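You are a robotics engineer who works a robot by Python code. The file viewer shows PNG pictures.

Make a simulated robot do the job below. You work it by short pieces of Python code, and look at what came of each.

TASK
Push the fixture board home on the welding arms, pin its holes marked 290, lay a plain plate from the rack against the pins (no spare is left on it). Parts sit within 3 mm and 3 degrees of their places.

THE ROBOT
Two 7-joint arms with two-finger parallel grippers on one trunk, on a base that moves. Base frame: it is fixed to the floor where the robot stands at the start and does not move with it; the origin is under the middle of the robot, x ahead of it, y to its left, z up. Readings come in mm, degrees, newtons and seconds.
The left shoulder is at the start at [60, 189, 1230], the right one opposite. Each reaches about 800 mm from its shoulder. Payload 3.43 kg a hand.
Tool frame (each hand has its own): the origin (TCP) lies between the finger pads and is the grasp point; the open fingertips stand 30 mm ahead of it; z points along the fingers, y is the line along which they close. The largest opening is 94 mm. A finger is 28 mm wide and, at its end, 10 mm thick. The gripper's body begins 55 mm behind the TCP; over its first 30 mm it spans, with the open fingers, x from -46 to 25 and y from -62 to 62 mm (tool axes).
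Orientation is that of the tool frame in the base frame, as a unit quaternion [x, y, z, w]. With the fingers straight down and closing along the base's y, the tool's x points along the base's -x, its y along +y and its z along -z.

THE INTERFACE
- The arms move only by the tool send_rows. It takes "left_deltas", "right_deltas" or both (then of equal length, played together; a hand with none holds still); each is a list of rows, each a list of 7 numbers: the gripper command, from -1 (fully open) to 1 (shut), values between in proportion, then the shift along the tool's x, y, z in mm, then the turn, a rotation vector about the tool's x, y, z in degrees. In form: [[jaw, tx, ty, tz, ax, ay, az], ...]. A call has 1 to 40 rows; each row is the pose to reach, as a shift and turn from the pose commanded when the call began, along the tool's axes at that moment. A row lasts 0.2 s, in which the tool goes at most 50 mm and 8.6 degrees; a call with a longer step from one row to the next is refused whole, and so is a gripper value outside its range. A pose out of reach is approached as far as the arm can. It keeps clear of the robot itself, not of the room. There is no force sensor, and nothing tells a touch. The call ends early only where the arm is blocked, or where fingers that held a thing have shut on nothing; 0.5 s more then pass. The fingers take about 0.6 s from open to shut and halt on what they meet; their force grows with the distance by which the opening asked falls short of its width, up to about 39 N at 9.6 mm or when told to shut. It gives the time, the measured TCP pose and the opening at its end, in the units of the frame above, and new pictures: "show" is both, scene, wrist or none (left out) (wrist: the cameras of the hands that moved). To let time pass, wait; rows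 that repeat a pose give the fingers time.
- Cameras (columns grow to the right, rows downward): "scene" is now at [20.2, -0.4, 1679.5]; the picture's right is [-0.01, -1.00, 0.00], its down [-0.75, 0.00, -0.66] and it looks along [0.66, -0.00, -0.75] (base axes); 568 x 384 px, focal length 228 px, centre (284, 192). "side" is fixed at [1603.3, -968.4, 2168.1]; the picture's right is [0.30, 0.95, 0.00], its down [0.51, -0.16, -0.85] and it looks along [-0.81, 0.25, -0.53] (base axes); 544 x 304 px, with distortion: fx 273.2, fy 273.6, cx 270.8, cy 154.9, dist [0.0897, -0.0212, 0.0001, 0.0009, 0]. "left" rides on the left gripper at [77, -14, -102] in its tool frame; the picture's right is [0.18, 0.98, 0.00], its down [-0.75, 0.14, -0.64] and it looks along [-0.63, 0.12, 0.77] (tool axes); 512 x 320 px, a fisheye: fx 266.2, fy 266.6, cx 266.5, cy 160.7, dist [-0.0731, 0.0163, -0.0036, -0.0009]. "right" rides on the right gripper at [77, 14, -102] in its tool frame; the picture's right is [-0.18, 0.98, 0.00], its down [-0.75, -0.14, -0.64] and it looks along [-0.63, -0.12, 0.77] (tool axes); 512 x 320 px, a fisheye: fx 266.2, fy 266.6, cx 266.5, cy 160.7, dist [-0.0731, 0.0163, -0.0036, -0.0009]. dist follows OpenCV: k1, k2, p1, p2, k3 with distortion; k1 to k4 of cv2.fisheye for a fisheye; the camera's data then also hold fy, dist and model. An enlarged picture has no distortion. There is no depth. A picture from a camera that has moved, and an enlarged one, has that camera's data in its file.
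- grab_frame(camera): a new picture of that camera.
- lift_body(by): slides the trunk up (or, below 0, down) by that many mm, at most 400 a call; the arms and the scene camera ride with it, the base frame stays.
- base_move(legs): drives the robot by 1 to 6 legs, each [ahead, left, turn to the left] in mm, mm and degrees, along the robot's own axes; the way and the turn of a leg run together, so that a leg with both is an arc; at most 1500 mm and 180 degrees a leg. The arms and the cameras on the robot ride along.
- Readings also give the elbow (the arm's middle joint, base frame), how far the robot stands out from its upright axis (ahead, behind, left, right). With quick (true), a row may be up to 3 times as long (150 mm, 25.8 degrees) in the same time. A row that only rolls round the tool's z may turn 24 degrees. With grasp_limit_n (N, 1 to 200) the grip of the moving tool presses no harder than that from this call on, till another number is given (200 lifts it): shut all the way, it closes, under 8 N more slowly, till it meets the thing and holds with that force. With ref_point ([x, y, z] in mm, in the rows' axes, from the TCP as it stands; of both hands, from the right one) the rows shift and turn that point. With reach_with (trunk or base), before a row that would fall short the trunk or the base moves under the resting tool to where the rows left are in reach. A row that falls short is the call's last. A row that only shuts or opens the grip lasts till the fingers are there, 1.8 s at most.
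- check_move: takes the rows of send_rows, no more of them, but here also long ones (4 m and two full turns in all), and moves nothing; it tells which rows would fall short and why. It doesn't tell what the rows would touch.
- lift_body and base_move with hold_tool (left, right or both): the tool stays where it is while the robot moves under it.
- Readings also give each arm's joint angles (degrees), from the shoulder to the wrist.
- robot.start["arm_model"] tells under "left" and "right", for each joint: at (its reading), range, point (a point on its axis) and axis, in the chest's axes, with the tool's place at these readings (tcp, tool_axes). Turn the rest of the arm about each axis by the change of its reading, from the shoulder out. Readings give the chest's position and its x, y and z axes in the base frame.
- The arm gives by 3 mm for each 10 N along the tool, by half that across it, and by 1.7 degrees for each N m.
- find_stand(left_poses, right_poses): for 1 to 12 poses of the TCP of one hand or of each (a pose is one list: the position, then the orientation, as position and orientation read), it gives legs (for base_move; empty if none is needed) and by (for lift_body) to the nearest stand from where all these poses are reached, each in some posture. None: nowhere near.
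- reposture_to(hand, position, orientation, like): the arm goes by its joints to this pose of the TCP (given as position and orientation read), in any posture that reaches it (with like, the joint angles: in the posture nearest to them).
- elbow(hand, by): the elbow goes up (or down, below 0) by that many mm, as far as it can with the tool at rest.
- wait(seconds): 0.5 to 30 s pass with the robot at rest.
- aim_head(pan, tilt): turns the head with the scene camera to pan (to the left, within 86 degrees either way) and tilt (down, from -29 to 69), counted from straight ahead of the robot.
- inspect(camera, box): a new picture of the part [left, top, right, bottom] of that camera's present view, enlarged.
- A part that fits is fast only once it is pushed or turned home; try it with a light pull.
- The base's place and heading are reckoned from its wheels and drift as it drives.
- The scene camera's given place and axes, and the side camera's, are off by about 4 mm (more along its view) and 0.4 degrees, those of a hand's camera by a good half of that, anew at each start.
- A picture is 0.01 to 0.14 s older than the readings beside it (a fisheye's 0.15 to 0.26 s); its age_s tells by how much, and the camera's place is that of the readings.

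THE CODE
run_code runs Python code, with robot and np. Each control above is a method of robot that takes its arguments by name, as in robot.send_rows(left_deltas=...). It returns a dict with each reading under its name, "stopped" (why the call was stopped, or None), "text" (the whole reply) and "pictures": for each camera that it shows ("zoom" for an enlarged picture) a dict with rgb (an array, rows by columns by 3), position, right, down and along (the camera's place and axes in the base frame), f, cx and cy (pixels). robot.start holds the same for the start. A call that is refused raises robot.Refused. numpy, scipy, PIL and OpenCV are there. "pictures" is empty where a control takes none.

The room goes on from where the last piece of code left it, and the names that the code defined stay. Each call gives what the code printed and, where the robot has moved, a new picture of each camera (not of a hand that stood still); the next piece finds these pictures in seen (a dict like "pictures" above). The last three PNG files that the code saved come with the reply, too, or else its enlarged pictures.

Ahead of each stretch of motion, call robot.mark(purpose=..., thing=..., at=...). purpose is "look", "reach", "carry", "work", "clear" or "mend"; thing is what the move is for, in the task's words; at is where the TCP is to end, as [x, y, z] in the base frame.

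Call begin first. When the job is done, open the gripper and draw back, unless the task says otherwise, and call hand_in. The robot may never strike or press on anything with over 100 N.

Request:
begin()

```text
The code runs in /workdir/runs/start0.
clock: 0.0
left_position: [379.1, 165.8, 1209.4]
left_orientation: [0.0, 1.0, -0.001, 0.0]
left_gripper_width: 94.2
left_joint angles: [-4.2, 10.7, -5.9, 120.2, 0.0, 55.0, 4.2]
left_elbow: [136.2, 184.9, 1541.6]
right_position: [316.8, -145.9, 1217.5]
right_orientation: [0.0, 1.0, 0.001, 0.001]
right_gripper_width: 94.2
right_joint angles: [-9.2, -1.0, -3.8, 129.8, 0.0, 55.0, 9.2]
right_elbow: [75.6, -187.4, 1548.9]
trunk travel left (down, up): [-802.0, 188.0]
robot x, y, heading: [-4.1, -0.6, 0.2]
stands out: [425.0, 230.0, 259.0, 264.0]
chest position: [1.3, 0.9, 1229.7]
chest axes: [[1.0, 0.0, -0.0008], [0.0, 1.0, 0.0], [0.0008, 0.0, 1.0]]
head pan, tilt: [-0.3, 48.9]
at 0 s; pictures: scene, right, left, side
```

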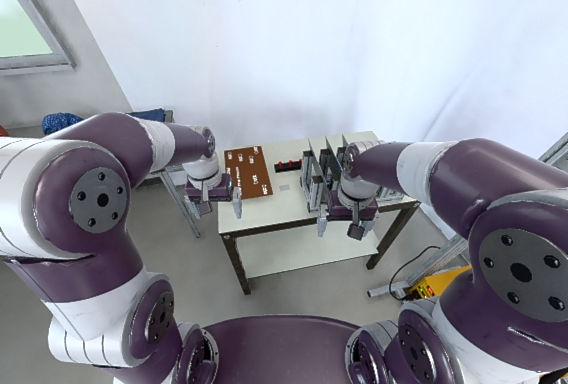

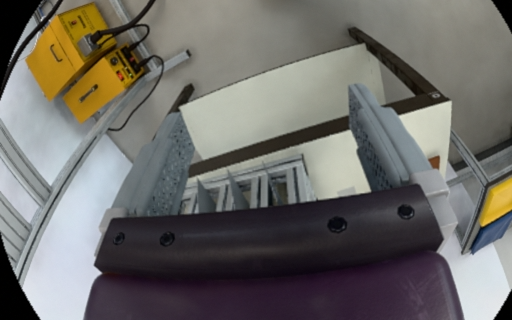

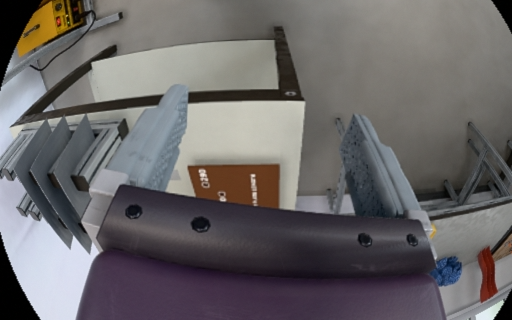

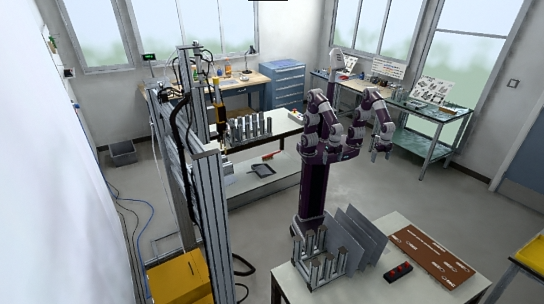

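```python
print(robot.start.keys())
print(robot.start['text'] if 'text' in robot.start else '')
print(robot.start['arm_model'])
from PIL import Image
def save(p,name):
    Image.fromarray(np.asarray(p['rgb']).astype(np.uint8)).save(name)
r=robot.inspect(camera='scene',box=[200,120,360,230]); z1=r['pictures']['zoom']; save(z1,'a.png'); print(r['text']); print({k:v for k,v in z1.items() if k!='rgb'}, z1['rgb'].shape)
r=robot.inspect(camera='side',box=[270,190,490,304]); z2=r['pictures']['zoom']; save(z2,'b.png')
r=robot.inspect(camera='side',box=[120,30,330,230]); z3=r['pictures']['zoom']; save(z3,'c.png')
```

```text
dict_keys(['stopped', 'text', 'clock', 'left_position', 'left_orientation', 'left_gripper_width', 'left_joint angles', 'left_elbow', 'right_position', 'right_orientation', 'right_gripper_width', 'right_joint angles', 'right_elbow', 'trunk travel left (down, up)', 'robot x, y, heading', 'stands out', 'chest position', 'chest axes', 'head pan, tilt', 'pictures', 'arm_model'])
clock: 0.0
left_position: [379.1, 165.8, 1209.4]
left_orientation: [0.0, 1.0, -0.001, 0.0]
left_gripper_width: 94.2
left_joint angles: [-4.2, 10.7, -5.9, 120.2, 0.0, 55.0, 4.2]
left_elbow: [136.2, 184.9, 1541.6]
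right_position: [316.8, -145.9, 1217.5]
right_orientation: [0.0, 1.0, 0.001, 0.001]
right_gripper_width: 94.2
right_joint angles: [-9.2, -1.0, -3.8, 129.8, 0.0, 55.0, 9.2]
right_elbow: [75.6, -187.4, 1548.9]
trunk travel left (down, up): [-802.0, 188.0]
robot x, y, heading: [-4.1, -0.6, 0.2]
stands out: [425.0, 230.0, 259.0, 264.0]
chest position: [1.3, 0.9, 1229.7]
chest axes: [[1.0, 0.0, -0.0008], [0.0, 1.0, 0.0], [0.0008, 0.0, 1.0]]
head pan, tilt: [-0.3, 48.9]
{'left': {'at': [-4.17, 10.75, -5.94, 120.18, -0.01, 55.01, 4.18], 'range': [[-129.0, 129.0], [-18.0, 155.0], [-26.0, 95.0], [2.0, 147.0], [-164.0, 164.0], [-115.0, 55.0], [-172.0, 172.0]], 'point': [[59.1, 188.8, -99.5], [59.0, 188.8, 0.5], [88.4, 186.6, 156.5], [136.0, 183.2, 311.8], [226.6, 176.5, 290.6], [377.0, 165.6, 185.3], [377.0, 165.6, 115.3]], 'axis': [[-0.0008, 0.0, 1.0], [0.0728, 0.9973, 0.0001], [0.0728, 0.9973, 0.0001], [0.0728, 0.9973, 0.0001], [-0.8176, 0.0596, 0.5727], [0.0728, 0.9973, 0.0002], [-0.0009, -0.0001, 1.0]], 'slides': [False, False, False, False, False, False, False], 'tcp': [377.2, 165.6, -19.7], 'tool_axes': [[-1.0, 0.0, -0.0009], [0.0, 1.0, 0.0001], [0.0009, 0.0001, -1.0]]}, 'right': {'at': [-9.23, -1.02, -3.78, 129.78, 0.0, 55.0, 9.24], 'range': [[-129.0, 129.0], [-18.0, 155.0], [-26.0, 95.0], [2.0, 147.0], [-164.0, 164.0], [-115.0, 55.0], [-172.0, 172.0]], 'point': [[59.1, -188.9, -99.6], [59.0, -188.9, 0.4], [56.1, -189.3, 159.2], [77.0, -185.9, 320.3], [166.6, -171.3, 299.2], [315.5, -147.2, 193.8], [315.5, -147.2, 123.8]], 'axis': [[0.0008, 0.0, -1.0], [-0.1605, 0.987, -0.0001], [-0.1605, 0.987, -0.0001], [-0.1605, 0.987, -0.0001], [0.8091, 0.1315, -0.5727], [-0.1605, 0.987, -0.0001], [0.001, 0.0, -1.0]], 'slides': [False, False, False, False, False, False, False], 'tcp': [315.7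, -147.1, -11.2], 'tool_axes': [[-1.0, 0.0, -0.001], [0.0, 1.0, 0.0], [0.001, 0.0, -1.0]]}}
3.49 times; it has an f, cx and cy of its own
{'position': array([ 2.0200e+01, -4.0000e-01,  1.6795e+03]), 'right': array([-0.0057, -1.    ,  0.    ]), 'down': array([-0.7538,  0.0043, -0.6571]), 'along': array([ 0.6571, -0.0038, -0.7538]), 'f': 797.5, 'cx': 298.0, 'cy': 251.3, 'age_s': 0.039} (384, 568, 3)
at 0 s; pictures: a.png, b.png, c.png
```

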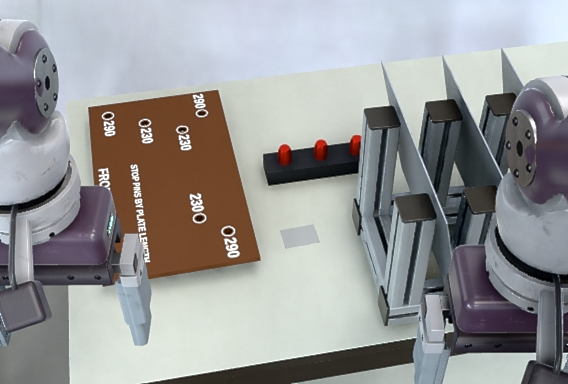

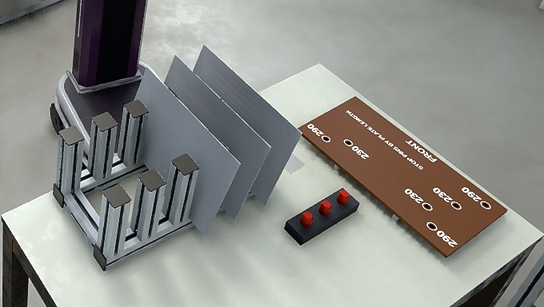

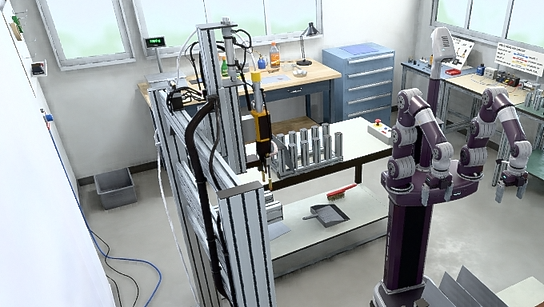

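```python
r=robot.inspect(camera='side',box=[180,90,280,190]); save(r['pictures']['zoom'],'a.png')
r=robot.inspect(camera='side',box=[380,215,480,295]); zb=r['pictures']['zoom']; save(zb,'b.png')
robot.mark(purpose='look',thing='welding arms',at=[316.8,-145.9,1217.5])
r=robot.aim_head(pan=-80,tilt=35); print(r['text']); s1=r['pictures']['scene']; save(s1,'c.png')
```

```text
clock: 1.9
left_position: [379.0, 165.8, 1209.7]
left_orientation: [0.0, 1.0, -0.001, -0.001]
left_gripper_width: 94.2
left_joint angles: [-4.2, 10.8, -6.0, 120.1, 0.0, 55.1, 4.2]
left_elbow: [136.2, 184.9, 1541.6]
right_position: [316.7, -145.9, 1217.9]
right_orientation: [0.0, 1.0, 0.001, 0.0]
right_gripper_width: 94.2
right_joint angles: [-9.2, -1.0, -3.8, 129.7, 0.0, 55.1, 9.2]
right_elbow: [75.6, -187.4, 1548.9]
trunk travel left (down, up): [-802.0, 188.0]
robot x, y, heading: [-4.1, -0.6, 0.2]
stands out: [425.0, 230.0, 259.0, 264.0]
chest position: [1.3, 0.9, 1229.7]
chest axes: [[1.0, 0.0, -0.0008], [0.0, 1.0, 0.0], [0.0008, 0.0, 1.0]]
head pan, tilt: [-79.9, 34.9]
at 2 s; pictures: scene, side, a.png, b.png, c.png
```

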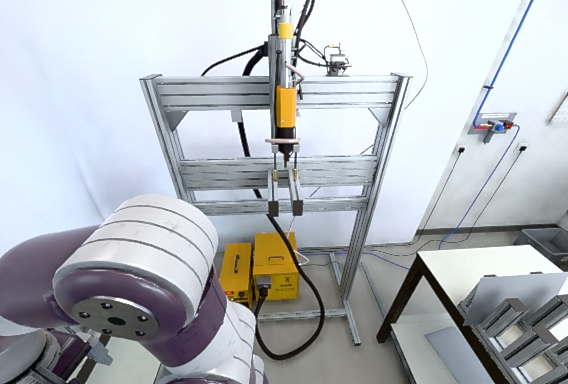

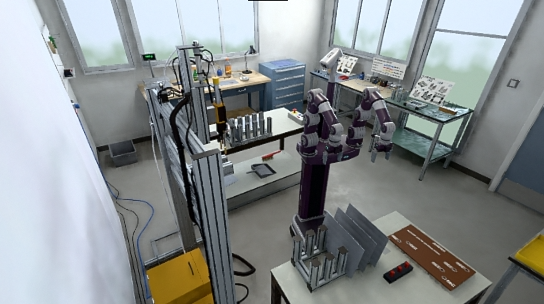

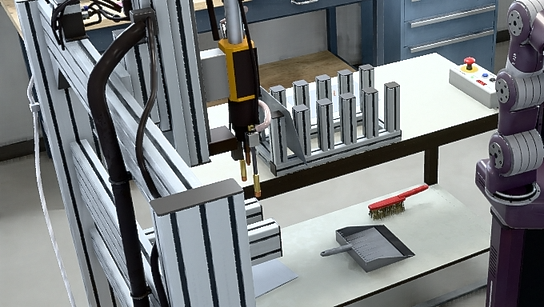

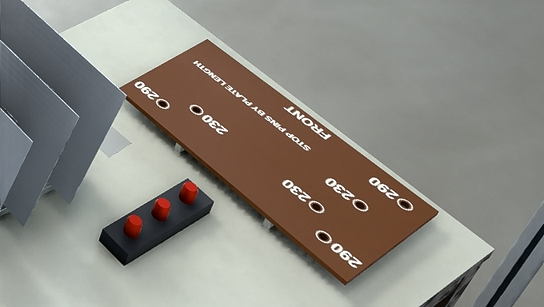

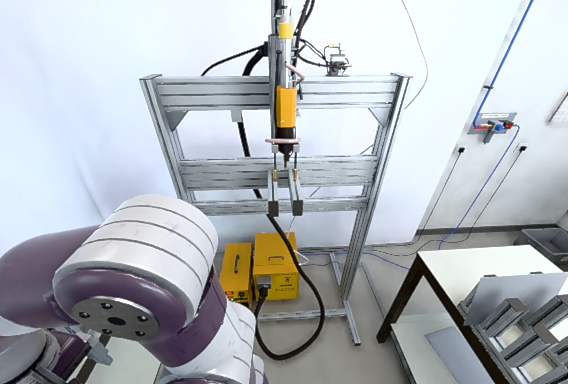

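```python
def meta(p): return {k:(np.round(v,4).tolist() if hasattr(v,'shape') else v) for k,v in p.items() if k!='rgb'}
print(meta(s1))
r=robot.inspect(camera='scene',box=[236,160,336,228]); w1=r['pictures']['zoom']; save(w1,'a.png'); print(meta(w1))
r=robot.inspect(camera='scene',box=[216,110,356,225]); w2=r['pictures']['zoom']; save(w2,'b.png')
r=robot.inspect(camera='side',box=[190,130,280,182]); w3=r['pictures']['zoom']; save(w3,'c.png'); print(meta(w3))
```

```text
{'position': [-43.0, -87.7, 1700.1], 'right': [-0.9845, -0.1755, 0.0008], 'down': [-0.1011, 0.5635, -0.8199], 'along': [0.1435, -0.8072, -0.5725], 'f': 228.4, 'cx': 284.0, 'cy': 192.0, 'age_s': 0.041}
{'position': [-43.0, -87.7, 1700.1], 'right': [-0.9845, -0.1755, 0.0008], 'down': [-0.1011, 0.5635, -0.8199], 'along': [0.1435, -0.8072, -0.5725], 'f': 1290.1, 'cx': 272.7, 'cy': 180.7, 'age_s': 0.041}
{'position': [1603.3, -968.4, 2168.1], 'right': [0.2986, 0.9544, 0.0], 'down': [0.5076, -0.1588, -0.8468], 'along': [-0.8082, 0.2529, -0.5319], 'f': 1618.8, 'cx': 482.5, 'cy': 147.0, 'age_s': 0.091}
at 2 s; pictures: a.png, b.png, c.png
```

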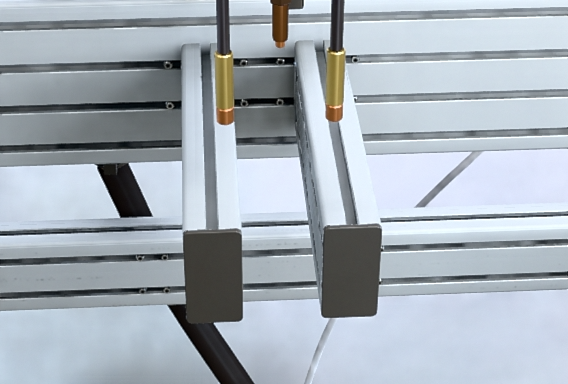

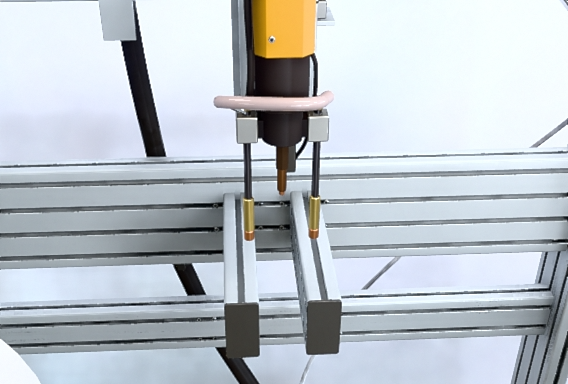

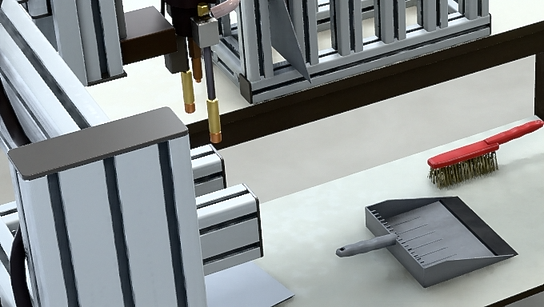

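```python
import cv2
from scipy.spatial.transform import Rotation as Rot
np.set_printoptions(suppress=True,precision=1,linewidth=150)
def ray(p,u,v):
    fx=p['f']; fy=p.get('fy',fx)
    x=(u-p['cx'])/fx; y=(v-p['cy'])/fy
    if 'dist' in p and p['dist'] is not None:
        K=np.array([[fx,0,p['cx']],[0,fy,p['cy']],[0,0,1.]])
        pt=np.array([[[u,v]]],float)
        if len(p['dist'])==4: q=cv2.fisheye.undistortPoints(pt,K,np.array(p['dist'],float))
        else: q=cv2.undistortPoints(pt,K,np.array(p['dist'],float))
        x,y=q.ravel()
    d=np.array(p['right'])*x+np.array(p['down'])*y+np.array(p['along'])
    return np.array(p['position'],float),d/np.linalg.norm(d)
def tri(*obs):
    A=np.zeros((3,3));b=np.zeros(3);rs=[]
    for p,u,v in obs:
        o,d=ray(p,u,v);M=np.eye(3)-np.outer(d,d);A+=M;b+=M@o;rs.append((o,M))
    X=np.linalg.solve(A,b)
    return X,[round(float(np.linalg.norm(M@(X-o))),1) for o,M in rs]
def onz(p,u,v,z):
    o,d=ray(p,u,v);return o+d*(z-o[2])/d[2]
def proj(p,X):
    d=np.array(X,float)-np.array(p['position'])
    c=np.array([d@p['right'],d@p['down'],d@p['along']])
    fx=p['f']; fy=p.get('fy',fx)
    if 'dist' in p and p['dist'] is not None:
        K=np.array([[fx,0,p['cx']],[0,fy,p['cy']],[0,0,1.]])
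        if len(p['dist'])==4: q,_=cv2.fisheye.projectPoints(c.reshape(1,1,3),np.zeros(3),np.zeros(3),K,np.array(p['dist'],float))
        else: q,_=cv2.projectPoints(c.reshape(1,1,3),np.zeros(3),np.zeros(3),K,np.array(p['dist'],float))
        return q.ravel()
    return np.array([p['cx']+fx*c[0]/c[2],p['cy']+fy*c[1]/c[2]])
for n,a,b in [('FL',(88,107),(438,211)),('FR',(218,90),(346,281)),('h290a',(108,116),(404,204)),('h230a',(145,123),(361,205)),('h230b',(182,130),(317,206)),('h290b',(201,113),(324,237)),('h230c',(199,218),(197,109)),('h290c',(228,231),(163,104)),('pin1',(284,147),(189,186)),('pin2',(321,142),(162,202)),('pin3',(357,138),(134,220))]:
    print(n,*tri((z1,*a),(zb,*b)))
for n,a,b in [('armLtopleft',(184,230),(258,197)),('armLtopright',(242,229),(244,184)),('armLbotleft',(187,322),(263,256)),('armRtopleft',(323,226),(224,157)),('probeL',(226,123),(216,142)),('probeR',(335,121),(190,112)),('gun',(280,46),(198,84))]:
    print(n,*tri((w1,*a),(w3,*b)))
r=robot.inspect(camera='side',box=[280,195,400,295]); zr=r['pictures']['zoom']; save(zr,'a.png')
r=robot.inspect(camera='side',box=[385,240,475,292]); zb2=r['pictures']['zoom']; save(zb2,'b.png')
r=robot.inspect(camera='scene',box=[400,230,568,384]); save(r['pictures']['zoom'],'c.png')
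```

```text
FL [1027.5  324.6  871.4] [4.3, 4.3]
FR [1072.   120.6  870.1] [4.2, 4.2]
h290a [1005.   289.3  871.5] [4.4, 4.4]
h230a [988.5 229.9 871.5] [3.6, 3.6]
h230b [971.7 170.6 871.3] [3.7, 3.7]
h290b [1012.7  143.6  870.6] [4.5, 4.5]
h230c [782.7 129.2 872.3] [4.5, 4.5]
h290c [758.7  87.4 871.3] [4.7, 4.7]
pin1 [904.6   9.8 893.3] [6.4, 6.4]
pin2 [915.3 -44.4 893.9] [5.7, 5.7]
pin3 [926.5 -98.1 892. ] [5.3, 5.3]
armLtopleft [ 134.1 -761.2 1180. ] [5.2, 5.2]
armLtopright [  97.3 -771.3 1176.9] [3.8, 3.8]
armLbotleft [ 134.2 -760.5 1100.1] [6.2, 6.2]
armRtopleft [  42.8 -782.9 1179.9] [5.5, 5.5]
probeL [ 112.  -798.3 1244.3] [4.9, 4.9]
probeR [  41.1 -815.3 1243.8] [5.4, 5.4]
gun [  78.1 -808.  1299.7] [4.1, 4.1]
at 2 s; pictures: a.png, b.png, c.png
```

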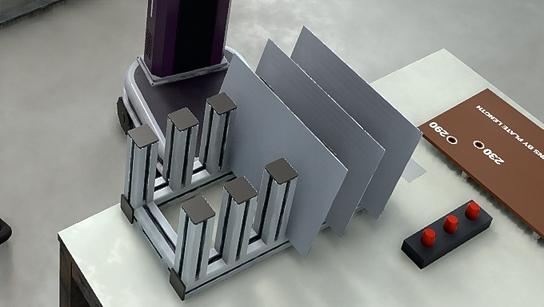

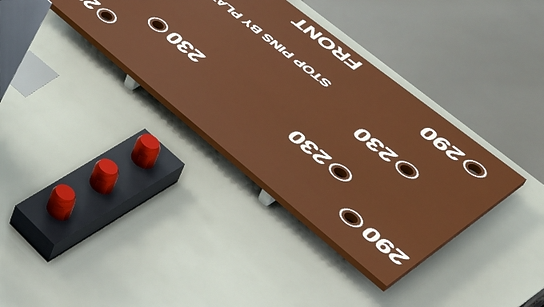

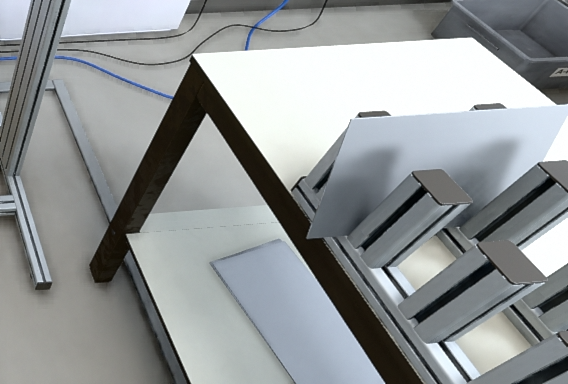

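```python
for n,a in [('armL rear left',(183,44)),('armL rear right',(216,43)),('armR rear left',(296,41)),('armR rear right',(330,40)),('fl',(184,230)),('fr',(242,229)),('Rfl',(323,226)),('Rfr',(381,224))]:
    print(n,onz(w1,*a,1180))
r=robot.inspect(camera='scene',box=[236,138,336,206]); w4=r['pictures']['zoom']; save(w4,'a.png')
r=robot.inspect(camera='scene',box=[130,0,430,230]); w5=r['pictures']['zoom']; save(w5,'b.png')
r=robot.inspect(camera='side',box=[140,40,270,180]); w6=r['pictures']['zoom']; save(w6,'c.png')
print('NR',onz(z1,260,261,871), onz(zb,207,39,871))
```

```text
armL rear left [  195.4 -1003.   1180. ]
armL rear right [  168.8 -1009.5  1180. ]
armR rear left [  104.  -1024.7  1180. ]
armR rear right [   76.3 -1031.4  1180. ]
fl [ 135.6 -754.  1180. ]
fr [  97.7 -761.9 1180. ]
Rfl [  44.9 -774.7 1180. ]
Rfr [   6.8 -783.8 1180. ]
NR [708.1  46.2 871. ] [667.3 240.  871. ]
at 2 s; pictures: a.png, b.png, c.png
```

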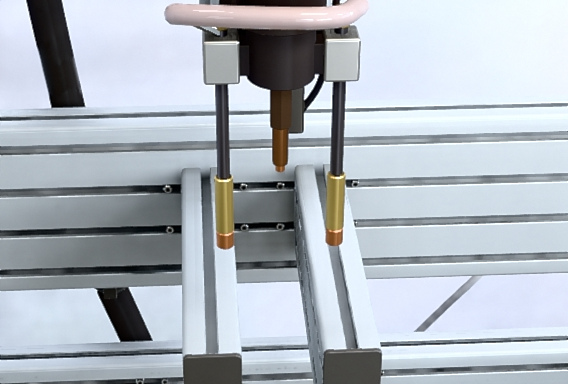

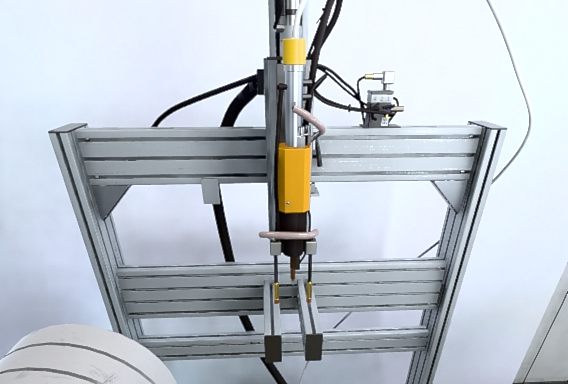

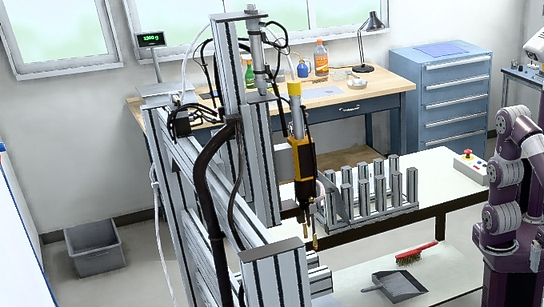

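```python
robot.mark(purpose='look',thing='fixture board',at=[379,165.8,1209.7])
r=robot.aim_head(pan=15,tilt=45); s2=r['pictures']['scene']; print(meta(s2))
u,v=proj(s2,[850,200,870]); print(u,v)
r=robot.inspect(camera='scene',box=[int(u-60),int(v-40),int(u+60),int(v+40)]); z4=r['pictures']['zoom']; save(z4,'a.png')
r=robot.inspect(camera='left',box=[170,80,330,220]); l1=r['pictures']['zoom']; save(l1,'b.png'); print(meta(l1))
r=robot.inspect(camera='side',box=[380,150,544,304]); z5=r['pictures']['zoom']; save(z5,'c.png')
```

```text
{'position': [20.8, 21.1, 1684.9], 'right': [0.2567, -0.9665, -0.0002], 'down': [-0.684, -0.1815, -0.7065], 'along': [0.6828, 0.1815, -0.7077], 'f': 228.4, 'cx': 284.0, 'cy': 192.0, 'age_s': 0.025}
291.7947046675788 187.3524739685829
{'position': [302.2, 151.6, 1311.2], 'right': [-0.1838, 0.983, 0.0012], 'down': [0.7548, 0.1403, 0.6408], 'along': [0.6297, 0.1187, -0.7677], 'f': 783.2, 'cx': 312.9, 'cy': 292.3, 'age_s': 0.179}
at 4 s; pictures: scene, side, a.png, b.png, c.png
```

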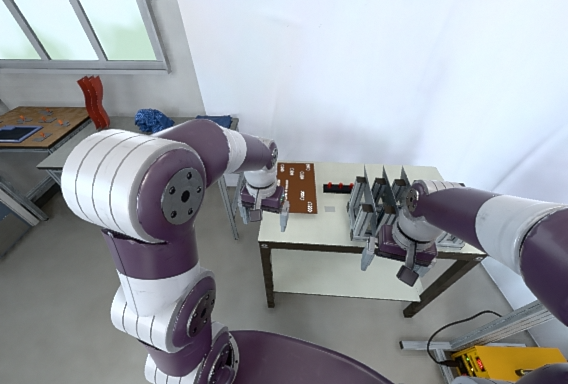

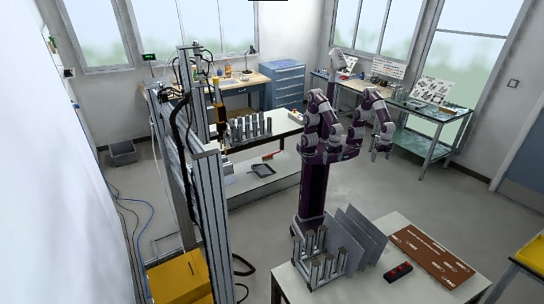

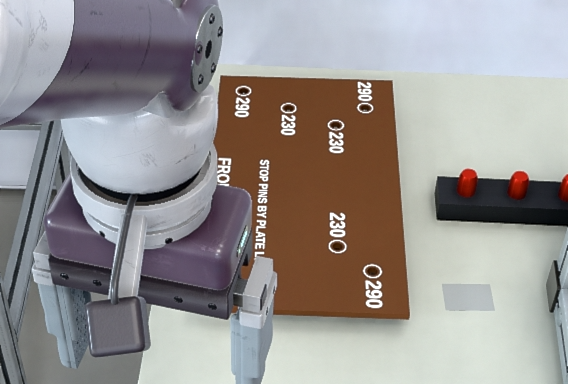

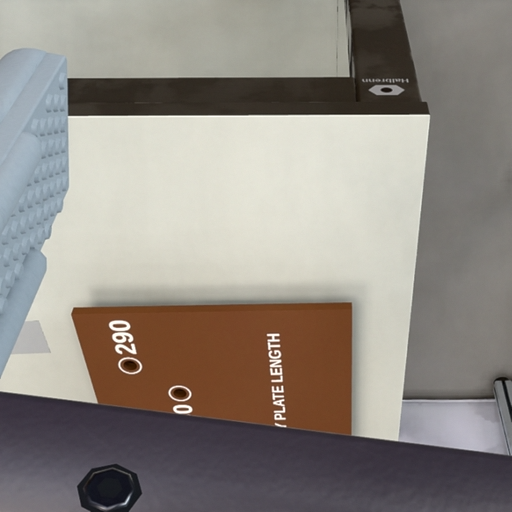

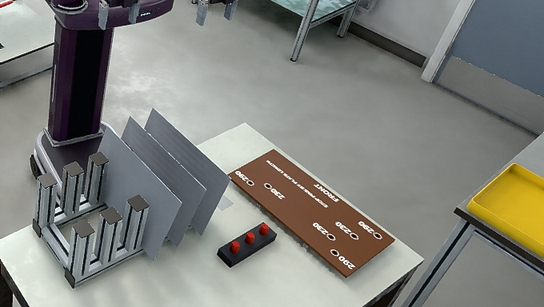

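```python
print('table NL',*tri((l1,429,115),(z5,246,122)))
print('table NL',*tri((l1,429,115),(z2,319,63)))
print('board NL top',*tri((l1,352,308),(zb,207,39)))
print('board NR top',*tri((l1,72,314),(z4,410,313)))
print('h290c',*tri((l1,130,366),(z4,372,271),(zb,163,104)))
print('h230c',*tri((l1,180,394),(z4,337,246),(zb,197,109)))
print('h290c',*tri((l1,130,366),(zb,163,104)))
print('tape',*tri((l1,40,321),(z4,445,310)))
print('tape',*tri((l1,50,352),(z4,442,284),(zb,131,143)))
for z in (845,850):
    print('table corners',onz(z5,246,122,z),onz(z5,423,259,z),onz(l1,429,115,z),onz(l1,398,440,z), onz(s2,259,240,z),onz(s2,489,257,z),onz(s2,440,168,z))
print('board', onz(l1,352,308,871),onz(l1,352,432,871),onz(l1,72,314,871))
print('cart leg floor',onz(s2,237,238,0))
print('cart corner', [onz(z5,456,209,z) for z in (800,850,900)])
print('table legs',onz(s2,271,307,0),onz(s2,408,317,0))
print('welder foot',onz(s2,400,347,0),onz(s1,358,346,0),onz(s1,381,343,0))
print('back table corner',onz(s1,418,251,850),onz(s1,527,245,850))
r=robot.inspect(camera='side',box=[385,240,430,280]); zb3=r['pictures']['zoom']; save(zb3,'a.png')
r=robot.inspect(camera='left',box=[5,105,145,255]); l2=r['pictures']['zoom']; save(l2,'b.png')
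r=robot.inspect(camera='scene',box=[315,155,435,245]); z6=r['pictures']['zoom']; save(z6,'c.png')
```

```text
table NL [520.5 267.  844.4] [4.0, 4.0]
table NL [519.9 265.3 842.9] [6.2, 6.2]
board NL top [668.  246.  871.9] [5.4, 5.4]
board NR top [718.8  45.5 868.5] [0.4, 0.4]
h290c [759.6  88.6 871.8] [4.0, 2.5, 6.2]
h230c [783.5 130.  873.1] [3.9, 2.1, 5.8]
h290c [759.7  87.1 871.8] [5.1, 5.1]
tape [758.3  12.8 838.8] [1.2, 1.2]
tape [787.9  17.9 841. ] [4.1, 2.5, 6.4]
table corners [520.6 261.8 845. ] [1082.9  363.5  845. ] [522.7 270.5 845. ] [844.3 333.2 845. ] [522.1 265.5 845. ] [ 684.8 -660.5  845. ] [1253.6 -588.1  845. ]
table corners [524.7 257.1 850. ] [1084.9  358.4  850. ] [520.3 269.2 850. ] [838.5 331.3 850. ] [519.1 264.1 850. ] [ 680.8 -656.4  850. ] [1246.3 -584.5  850. ]
board [672.9 251.1 871. ] [811.  281.5 871. ] [717.1  46.1 871. ]
cart leg floor [996.6 702.7   0. ]
cart corner [array([971.3, 648.1, 800. ]), array([994.4, 589. , 850. ]), array([1017.5,  530. ,  900. ])]
table legs [533.8 251.   -0. ] [ 710.2 -660.2    0. ]
welder foot [ 516.1 -592.7    0. ] [-411.2 -819.3   -0. ] [-564.  -864.6    0. ]
back table corner [-542.1 -916.9  850. ] [-1077.7 -1050.8   850. ]
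at 4 s; pictures: a.png, b.png, c.png
```

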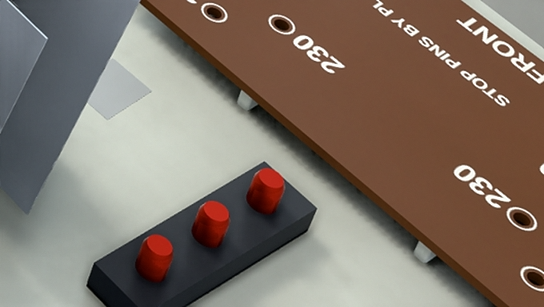

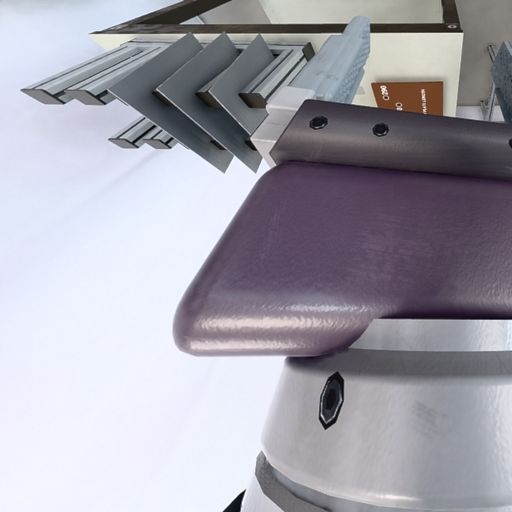

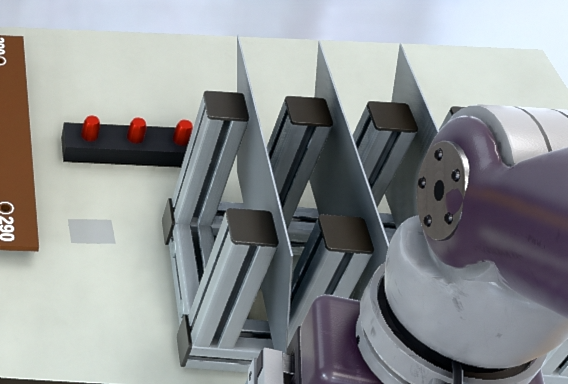

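```python
for n,a,b in [('p1 top far',(238,37),(422,133)),('p1 top near',(293,253),(304,26)),('p2 top far',(318,41),(386,151)),('p3 top far',(400,44),(348,171))]:
    print(n,*tri((z6,*a),(zr,*b)))
print('p1 bot near / left', *tri((l2,226,173),(zr,348,171)), *tri((l2,105,88),(zr,233,52)), *tri((l2,155,89),(zr,269,39)),*tri((l2,209,92),(zr,304,26)))
for z in (870,880,890): print(z,onz(zr,377,219,z),onz(zr,341,238,z),onz(zr,305,256,z), onz(l2,260,34,z))
print('post near1',*tri((z6,232,240),(l2,266,97)),*tri((z6,279,243),(l2,241,94)))
for z in (1020,1040): print([onz(z6,*a,z) for a in [(204,92),(243,94),(208,119),(249,121),(227,209),(272,211),(232,240),(279,243)]])
print('rails', onz(zb3,246,111,842),onz(zb3,424,264,842))
print('holder', onz(z6,63,161,842),onz(zb3,305,232,842), *tri((z6,63,123),(zb3,317,209)),*tri((z6,62,150),(zb3,264,162)))
print('pins',*tri((z6,92,119),(zb3,270,177)),*tri((z6,138,122),(zb3,214,210)),*tri((z6,185,124),(zb3,158,243)))
print(meta(zb3))
def crop(p,box,k,name):
    im=Image.fromarray(np.asarray(p['rgb']).astype(np.uint8)).crop(box); im=im.resize((im.width*k,im.height*k),Image.BICUBIC); im.save(name)
crop(zb3,(120,70,330,290),4,'a.png')
r=robot.inspect(camera='scene',box=[235,160,345,235]); z7=r['pictures']['zoom']; save(z7,'b.png')
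r=robot.inspect(camera='left',box=[185,140,305,215]); l3=r['pictures']['zoom']; save(l3,'c.png')
```

```text
p1 top far [ 863.6 -114.9 1073.4] [3.3, 3.3]
p1 top near [ 583.4 -163.2 1075.4] [4.5, 4.5]
p2 top far [ 877.7 -192.9 1073.4] [3.4, 3.4]
p3 top far [ 893.6 -272.5 1073.4] [3.8, 3.8]
p1 bot near / left [ 894.3 -270.9 1072. ] [5.2, 5.2] [ 608.6 -324.1 1074.7] [4.6, 4.6] [ 596.4 -245.6 1074.9] [3.4, 3.4] [ 586.  -164.7 1075.6] [4.9, 4.9]
870 [ 863.7 -157.5  870. ] [ 877.4 -238.2  870. ] [ 889.  -314.6  870. ] [ 603. -214.  870.]
880 [ 869.4 -163.8  880. ] [ 883.  -243.8  880. ] [ 894.5 -319.6  880. ] [ 596.1 -205.7  880. ]
890 [ 875.1 -170.   890. ] [ 888.6 -249.5  890. ] [ 900.  -324.7  890. ] [ 589.3 -197.4  890. ]
post near1 [ 640.4 -122.5 1024.1] [3.7, 3.7] [ 636.4 -161.  1031.4] [0.5, 0.5]
[array([ 837.1,  -91.7, 1020. ]), array([ 844.2, -130.7, 1020. ]), array([ 796. ,  -97.2, 1020. ]), array([ 803.6, -137. , 1020. ]), array([ 676.2, -118.6, 1020. ]), array([ 684.3, -158.4, 1020. ]), array([ 639.3, -123.8, 1020. ]), array([ 646.4, -164.2, 1020. ])]
[array([ 812.5,  -88.3, 1040. ]), array([ 819.4, -126.1, 1040. ]), array([ 772.7,  -93.7, 1040. ]), array([ 780. , -132.3, 1040. ]), array([ 656.5, -114.4, 1040. ]), array([ 664.3, -153. , 1040. ]), array([ 620.7, -119.5, 1040. ]), array([ 627.6, -158.6, 1040. ])]
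rails [823.5  65.9 842. ] [966.9  96.8 842. ]
holder [881.2  38.9 842. ] [921.4  35.9 842. ] [920.8  44.4 864.4] [4.0, 4.0] [876.   38.5 861.3] [4.5, 4.5]
pins [904.9  10.3 892.6] [4.8, 4.8] [915.  -43.4 891.5] [4.9, 4.9] [925.6 -97.4 892. ] [4.5, 4.5]
{'position': [1603.3, -968.4, 2168.1], 'right': [0.2986, 0.9544, 0.0], 'down': [0.5076, -0.1588, -0.8468], 'along': [-0.8082, 0.2529, -0.5319], 'f': 2149.8, 'cx': -769.3, 'cy': -646.7, 'age_s': 0.074}
at 4 s; pictures: a.png, b.png, c.png
```

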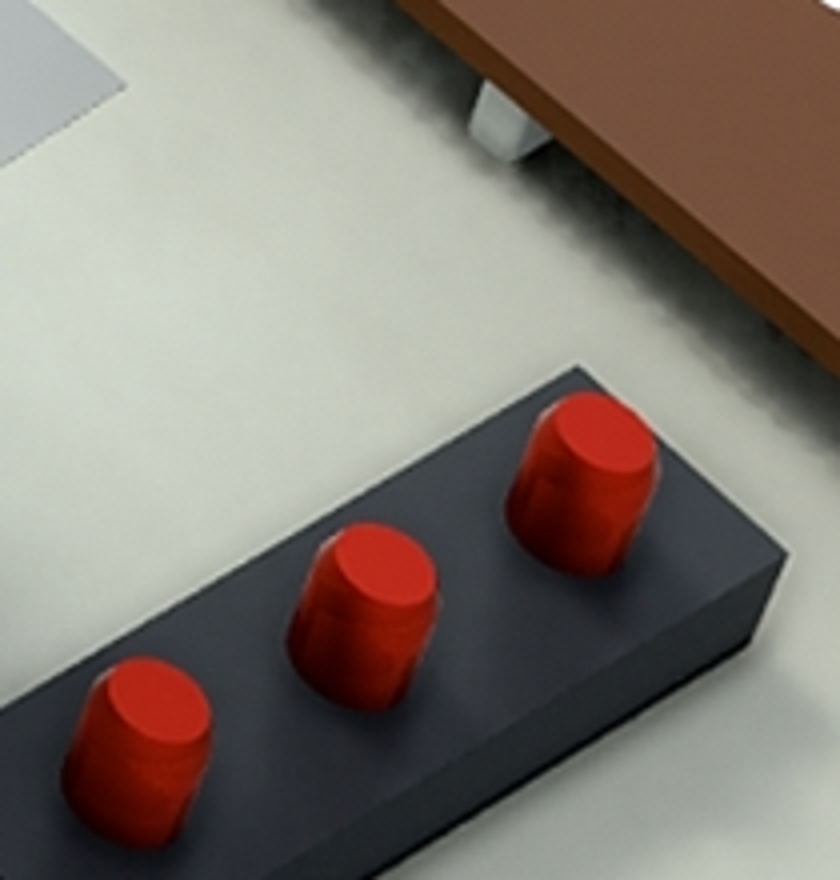

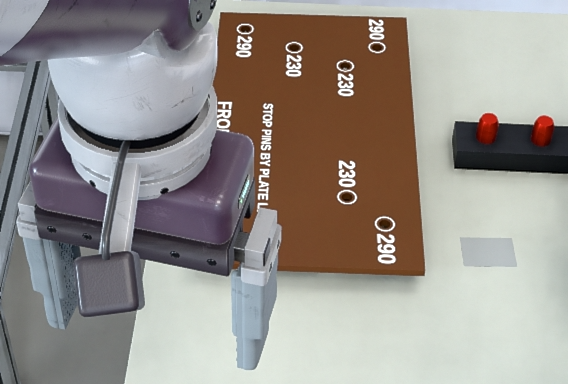

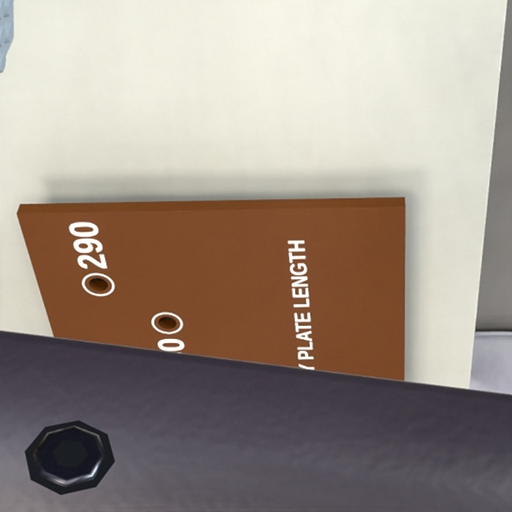

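```python
r=robot.inspect(camera='side',box=[275,200,365,255]); zq=r['pictures']['zoom']; save(zq,'a.png')
im=np.asarray(zq['rgb']).copy()
for z,c in ((0,(255,0,0)),(250,(0,255,0))):
    pts=np.array([proj(zq,[x-4,y,z]) for x,y in [(-230,-230),(230,-230),(230,230),(-230,230)]]).astype(np.int32)
    cv2.polylines(im,[pts],True,c,1)
Image.fromarray(im).resize((1088,614)).save('b.png')
# welder frame
Wu=np.array([0.9735,0.2287,0]); Ww=np.array([-0.2287,0.9735,0]); W0=np.array([(195.4+76.3)/2,(-1003-1031.4)/2,0])
def onplane(p,u,v,P,n):
    o,d=ray(p,u,v); return o+d*((np.array(P)-o)@n)/(d@n)
def toW(X): d=np.array(X)-W0; return np.array([d@Wu,d@Ww,d[2]])
for n,a in [('lower beam top front',(200,268)),('upper beam bottom',(150,184)),('upper beam top',(150,135)),('upper right bottom',(440,179))]:
    print(n,toW(onplane(w5,*a,W0,Ww)))
print('beam top',toW(onplane(w4,100,124,W0,Ww)),toW(onplane(w4,100,290,W0,Ww)))
print('cable',toW(onz(s1,285,358,20)),toW(onz(s1,285,358,300)),'box',toW(onz(s1,280,299,0)),'feet',toW([516,-593,0]),toW([-411,-819,0]))
print('probes',toW([112,-798.3,1244]),toW([41,-815,1244]), 'arm ends',toW([135.6,-754,1180]),toW([6.8,-783.8,1180]))
print('table corners',toW([521,267,0]),toW([685,-660,0]),'back table',toW([-542,-917,0]),'robot',toW([0,0,0]))
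r=robot.grab_frame(camera='right'); save(r['pictures']['right'],'c.png'); print(meta(r['pictures']['right']))
```

```text
lower beam top front [ 234.1    0.  1222.6]
upper beam bottom [ 321.8   -0.  1447.1]
upper beam top [ 299.8   -0.  1552.9]
upper right bottom [-380.4    0.  1449.2]
beam top [ 126.7   -0.  1222.4] [ 138.9   -0.  1060.3]
cable [ -0.6 366.4  20. ] [  5.9 463.  300. ] box [ 15.1 -34.8   0. ] feet [467.1 326.    0. ] [-487.  318.    0.]
probes [  26.8  218.6 1244. ] [ -46.1  218.5 1244. ] arm ends [  60.   256.3 1180. ] [ -72.3  256.7 1180. ]
table corners [ 668.6 1162.1    0. ] [616.3 222.1   0. ] back table [-637.   252.6    0. ] robot [ 100.4 1021.3    0. ]
{'position': [241.6, -133.6, 1320.1], 'right': [0.1835, 0.983, -0.0008], 'down': [0.7546, -0.1403, 0.6411], 'along': [0.6301, -0.1183, -0.7675], 'f': 266.2, 'cx': 266.5, 'cy': 160.7, 'fy': 266.6, 'dist': [-0.0731, 0.0163, -0.0036, -0.0009], 'model': 'fisheye', 'age_s': 0.218}
at 4 s; pictures: a.png, b.png, c.png
```

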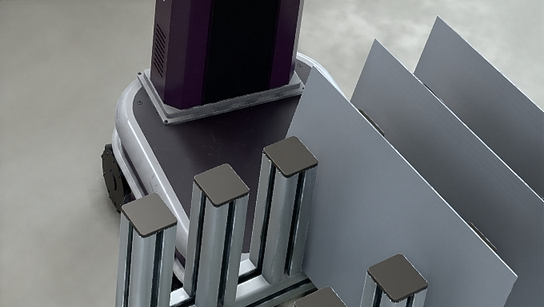

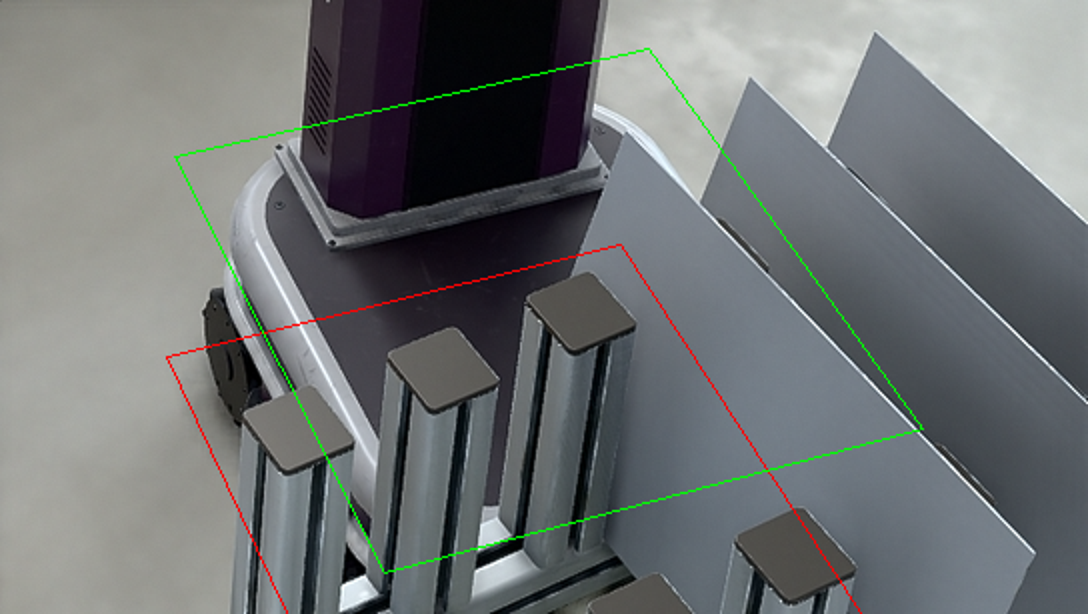

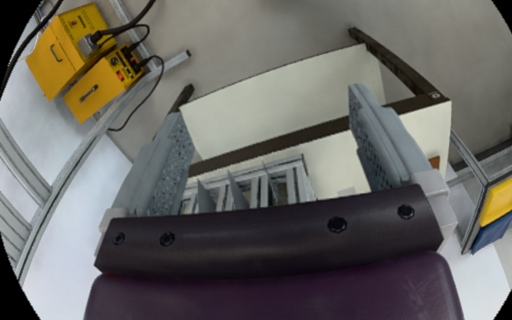

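```python
from scipy.spatial.transform import Slerp
from scipy.optimize import least_squares
from scipy.interpolate import PchipInterpolator
ST=dict(robot.start)
def upd(r):
    for k,v in r.items():
        if k not in('pictures',): ST[k]=v
    return r
def pose(h): return np.array(ST[h+'_position'],float),Rot.from_quat(ST[h+'_orientation'])
def hd(deg): a=np.radians(deg); return np.array([np.cos(a),np.sin(a),0.])
Z=np.array([0,0,1.])
def Rzy(z,y):
    z=np.array(z,float);z/=np.linalg.norm(z);y=np.array(y,float);y-=z*(y@z);y/=np.linalg.norm(y)
    return Rot.from_matrix(np.c_[np.cross(y,z),y,z])
def Rpin(yaw,tilt): t=np.radians(tilt); return Rzy(hd(yaw)*np.sin(t)-Z*np.cos(t),hd(yaw+90))
def jaw(w): return float(np.clip(1-2*w/94.,-1,1))
JAW={'left':-1.,'right':-1.}
AM=robot.start['arm_model']
def fk(h,q):
    m=AM[h]; R=np.eye(3); t=np.zeros(3); pts=[]
    for i in range(7):
        p=np.array(m['point'][i]); a=np.array(m['axis'][i]); a/=np.linalg.norm(a)
        pts.append(R@p+t)
        Ri=Rot.from_rotvec(a*np.radians(q[i]-m['at'][i])).as_matrix()
        t=t+R@(p-Ri@p); R=R@Ri
    return R@np.array(m['tcp'])+t,R@np.array(m['tool_axes']).T,np.array(pts)
def ik(h,P,R,stand,q0=None):
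    x,y,hdg,zc=stand; Rb=Rot.from_euler('z',hdg,degrees=True); o=np.array([x,y,zc])+Rb.apply([5,1,0])
    Pc=Rb.inv().apply(np.array(P)-o); Rc=(Rb.inv()*R).as_matrix()
    rg=np.array(AM[h]['range']); q0=np.clip(np.array(ST[h+'_joint angles'] if q0 is None else q0,float),rg[:,0]+.1,rg[:,1]-.1)
    def f(q):
        p,Rm,_=fk(h,q); return np.r_[p-Pc,300*Rot.from_matrix(Rm@Rc.T).as_rotvec(),0.01*(q-q0)]
    s=least_squares(f,q0,bounds=(rg[:,0],rg[:,1])); 
    return s.x,np.linalg.norm(s.fun[:6]),Rb.apply(fk(h,s.x)[2])+o
def mkpath(h,wps,v=35,wv=6.5,n=None,ease=True):
    # wps: list of (P,R,jaw or None); smooth path through them
    P0,R0=pose(h); Ps=[P0];Rs=[R0];Js=[JAW[h]]
    for w in wps:
        Ps.append(np.array(w[0],float) if w[0] is not None else Ps[-1]); Rs.append(w[1] if w[1] is not None else Rs[-1]); Js.append(w[2] if len(w)>2 and w[2] is not None else Js[-1])
    s=[0]
    for i in range(1,len(Ps)):
        s.append(s[-1]+max(np.linalg.norm(Ps[i]-Ps[i-1])/v,np.degrees((Rs[i]*Rs[i-1].inv()).magnitude())/wv,1e-3))
    s=np.array(s); N=max(1,int(np.ceil(s[-1]*(1.2 if ease else 1))))
    if n: N=max(N,n)
    pi=PchipInterpolator(s,np.array(Ps)); sl=Slerp(s,Rot.concatenate(Rs))
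    while True:
        t=np.arange(1,N+1)/N
        if ease and N>=4:
            sp=np.minimum(1,np.minimum(np.arange(1,N+1),np.arange(N,0,-1))/2.5); t=np.cumsum(sp)/sp.sum()
        t=np.minimum(t*s[-1],s[-1])
        P=pi(t);R=sl(t);J=np.interp(t,s,Js)
        dp=np.linalg.norm(np.diff(np.vstack([P0,P]),axis=0),axis=1).max()
        Ra=Rot.concatenate([R0]+list(R)); da=np.degrees((Ra[1:]*Ra[:-1].inv()).magnitude()).max()
        if dp<48 and da<8.3: break
        N+=1
    return [[float(J[i])]+R0.inv().apply(P[i]-P0).tolist()+np.degrees((R0.inv()*R[i]).as_rotvec()).tolist() for i in range(N)]
def rows_for(left=None,right=None,**k):
    d={h:w for h,w in(('left',left),('right',right)) if w}
    n=k.pop('n',None)
    while True:
        rows={h:mkpath(h,w,n=n,**k) for h,w in d.items()}
        L={len(x) for x in rows.values()}
        if len(L)==1: return rows
        n=max(L)
def status(hs=('left','right')):
    for h in hs: print(h,ST[h+'_position'],np.round(ST[h+'_orientation'],3).tolist(),'w',ST[h+'_gripper_width'],'q',ST[h+'_joint angles'])
    print('base',ST['robot x, y, heading'],'chest',ST['chest position'],'stopped',ST['stopped'],'t',ST['clock'])
def send(rows,extra={}):
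    r=upd(robot.send_rows(**{h+'_deltas':x for h,x in rows.items()},**extra))
    for h,x in rows.items(): JAW[h]=x[-1][0]
    status(tuple(rows)); 
    if r['stopped']: print(r['text'])
    return r
def go(left=None,right=None,extra={},**k): return send(rows_for(left,right,**k),extra)
def chk(left=None,right=None,**k):
    rows=rows_for(left,right,**k); r=robot.check_move(**{h+'_deltas':x for h,x in rows.items()}); print(len(list(rows.values())[0]),'rows:',r['text']); return r
def grip(h,j,n=1,extra={}): return send({h:[[j,0,0,0,0,0,0]]*n},extra)
Ta,Tb=hd(10),hd(100)
Rboard=Rzy(hd(12.4-90),-Z); Pboard=np.array([852,283,866.])
pin1=np.array([905,10.,892]); Rp1=Rpin(0,25)
for stand in [(210,215,0,1230),(210,215,0,1100),(210,215,-5,1100),(210,230,-5,1050),(210,200,-5,1050)]:
    print(stand)
    for h,P,R in(('left',Pboard,Rboard),('left',Pboard+hd(102.4)*70,Rboard),('right',pin1,Rp1),('right',pin1+Z*70,Rp1)):
        for q0 in ([None] if h=='right' else [None,[0,60,0,40,90,-90,-90],[0,60,0,40,-90,-90,90]]):
            q,e,pts=ik(h,P,R,stand,q0); print('  ',h,q,round(e,1))
print(robot.find_stand(left_poses=[list(Pboard)+list(Rboard.as_quat())],right_poses=[list(pin1)+list(Rp1.as_quat())])['text'])
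```

```text
(210, 215, 0, 1230)
   left [ -1.2 142.4 -26.    2.   96.7  55.  -29.1] 134.0
   left [ -1.2 142.4 -26.    2.   96.7  55.  -29.1] 134.0
   left [  8.2 124.1 -12.3  19.6 -86.6 -81.8 138.5] 47.3
   left [  5.3  89.3  42.7   2.   94.6  55.  -44. ] 168.8
   left [  5.3  89.3  42.7   2.   94.6  55.  -44. ] 168.8
   left [ 15.8 124.1 -12.3  19.6 -91.6 -87.5 138.6] 46.9
   right [ 1.8 86.4 -6.4 52.1  2.  22.8 -3.5] 0.0
   right [ 1.8 75.3 -5.8 60.3  1.8 25.3 -3.3] 0.0
(210, 215, 0, 1100)
   left [ -0.9  59.4  66.    2.   97.8  55.  -37.9] 139.3
   left [ -0.9  59.4  66.    2.   97.8  55.  -37.9] 139.3
   left [  8.4 102.3  -3.3  29.6 -87.5 -86.8 141.3] 0.0
   left [  5.   51.2  75.8   2.   94.4  55.  -39. ] 166.6
   left [  5.   51.2  75.8   2.   94.4  55.  -39. ] 166.6
   left [ 15.8 102.   -3.   29.9 -92.2 -92.6 141.1] 0.0
   right [ 1.8 68.1 -6.5 63.6  1.5 29.9 -3. ] 0.0
   right [ 1.8 61.9 -8.2 63.8  1.3 37.6 -2.6] 0.0
(210, 215, -5, 1100)
   left [  4.6  53.5  73.6   2.   97.8  55.  -39.5] 142.7
   left [  4.6  53.5  73.6   2.   97.8  55.  -39.5] 142.7
   left [ 14.3  93.6   3.6  38.9 -87.8 -87.8 133.9] 0.0
   left [ 10.7  46.   82.2   2.   94.1  55.  -40.3] 170.1
   left [ 10.7  46.1  82.2   2.   94.1  55.  -40.3] 170.1
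   left [ 22.   93.9   3.3  38.5 -93.3 -93.2 134.2] 0.0
   right [-3.7 72.9 -8.3 55.7  0.9 34.7 -1.9] 0.0
   right [-3.7 66.8 -9.7 55.6  0.8 42.3 -1.7] 0.0
(210, 230, -5, 1050)
   left [  3.2  43.2  80.2   2.   98.   55.  -36. ] 134.3
   left [  3.2  43.2  80.2   2.   98.   55.  -36. ] 134.3
   left [ 12.7  80.7   8.4  49.2 -86.5 -86.9 131.7] 0.0
   left [  9.1  35.3  89.    2.   94.7  55.  -36.5] 162.6
   left [  9.1  35.3  89.    2.   94.7  55.  -36.5] 162.6
   left [ 20.4  80.4   8.6  49.6 -92.2 -92.  131.5] 0.0
   right [-2.2 68.4 -9.3 55.8  1.8 40.1 -3.9] 0.0
   right [ -2.2  64.6 -11.1  51.8   1.5  49.8  -3.5] 0.0
(210, 200, -5, 1050)
   left [  5.8  41.4  82.    2.   96.5  55.  -35.8] 146.3
   left [  5.8  41.4  82.    2.   96.5  55.  -35.8] 146.3
   left [ 15.9  82.2   7.3  47.3 -88.9 -89.  133.3] 0.0
   left [ 11.7  34.8  89.3   2.   93.2  55.  -36.2] 174.7
   left [ 11.7  34.8  89.3   2.   93.2  55.  -36.2] 174.7
   left [ 23.5  83.1   6.6  46.2 -94.4 -94.2 134. ] 0.0
   right [-5.3 68.2 -9.2 56.2 -0.2 39.8  0.4] 0.0
   right [ -5.3  64.3 -11.1  52.3  -0.1  49.5   0.3] 0.0
legs: [[450.0, 525.0, 0.0]]
by: -100.0
at 4 s; pictures: scene, side
```

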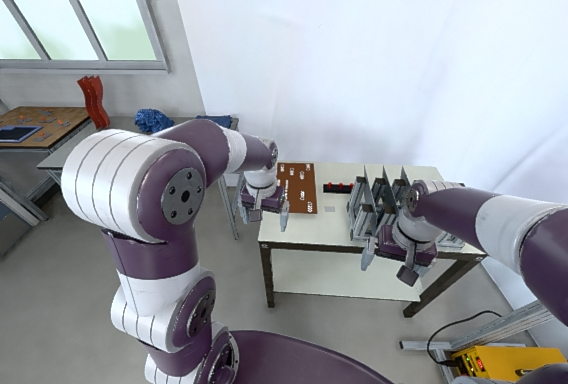

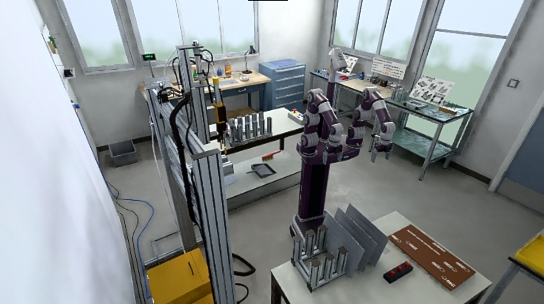

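```python
robot.mark(purpose='reach',thing='pin and fixture board',at=[898,10,893])
r=upd(robot.base_move(legs=[[205,220,-5]])); status()
r=upd(robot.lift_body(by=-130)); status(); print(r['text'])
s3=robot.grab_frame(camera='scene')['pictures']['scene']
def zoomat(cam,X,hw,name=None,base=None):
    b=base or robot.grab_frame(camera=cam)['pictures'][cam]; u,v=proj(b,X); H,Wd=b['rgb'].shape[:2]
    hh=hw if cam in('left','right') else hw*H/Wd
    box=[max(0,int(u-hw)),max(0,int(v-hh)),min(Wd,int(u+hw)),min(H,int(v+hh))]
    p=robot.inspect(camera=cam,box=box)['pictures']['zoom']
    if name: save(p,name)
    return p
z8=zoomat('scene',[915,-40,885],48,'a.png'); z9=zoomat('scene',[860,200,870],75,'b.png')
```

```text
left [610.7, 343.7, 1208.8] [0.045, 0.999, 0.0, -0.002] w 94.2 q [-4.2, 10.8, -6.0, 120.1, 0.0, 55.1, 4.2]
right [522.9, 37.1, 1218.5] [0.045, 0.999, 0.0, -0.001] w 94.2 q [-9.2, -1.0, -3.8, 129.7, 0.0, 55.1, 9.2]
base [215.9, 216.7, -5.1] chest [220.0, 211.1, 1231.0] stopped None t 6.5
left [610.1, 342.5, 1079.7] [0.045, 0.999, 0.0, -0.001] w 94.2 q [-4.2, 11.4, -7.3, 120.8, 0.0, 55.1, 4.2]
right [521.9, 37.2, 1089.1] [0.045, 0.999, 0.0, -0.001] w 94.2 q [-9.4, -1.6, -2.6, 129.2, 0.0, 55.1, 9.4]
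base [215.8, 216.7, -5.1] chest [218.0, 210.6, 1100.1] stopped None t 8.7
clock: 8.7
left_position: [610.1, 342.5, 1079.7]
left_orientation: [0.045, 0.999, 0.0, -0.001]
left_gripper_width: 94.2
left_joint angles: [-4.2, 11.4, -7.3, 120.8, 0.0, 55.1, 4.2]
left_elbow: [370.1, 381.4, 1410.4]
right_position: [521.9, 37.2, 1089.1]
right_orientation: [0.045, 0.999, 0.0, -0.001]
right_gripper_width: 94.2
right_joint angles: [-9.4, -1.6, -2.6, 129.2, 0.0, 55.1, 9.4]
right_elbow: [282.3, 20.9, 1420.1]
trunk travel left (down, up): [-672.0, 318.0]
robot x, y, heading: [215.8, 216.7, -5.1]
stands out: [425.0, 263.0, 266.0, 264.0]
chest position: [218.0, 210.6, 1100.1]
chest axes: [[0.9961, -0.0885, -0.0007], [0.0885, 0.9961, 0.0], [0.0007, 0.0, 1.0]]
head pan, tilt: [14.9, 45.0]
at 9 s; pictures: scene, right, left, side, a.png, b.png
```

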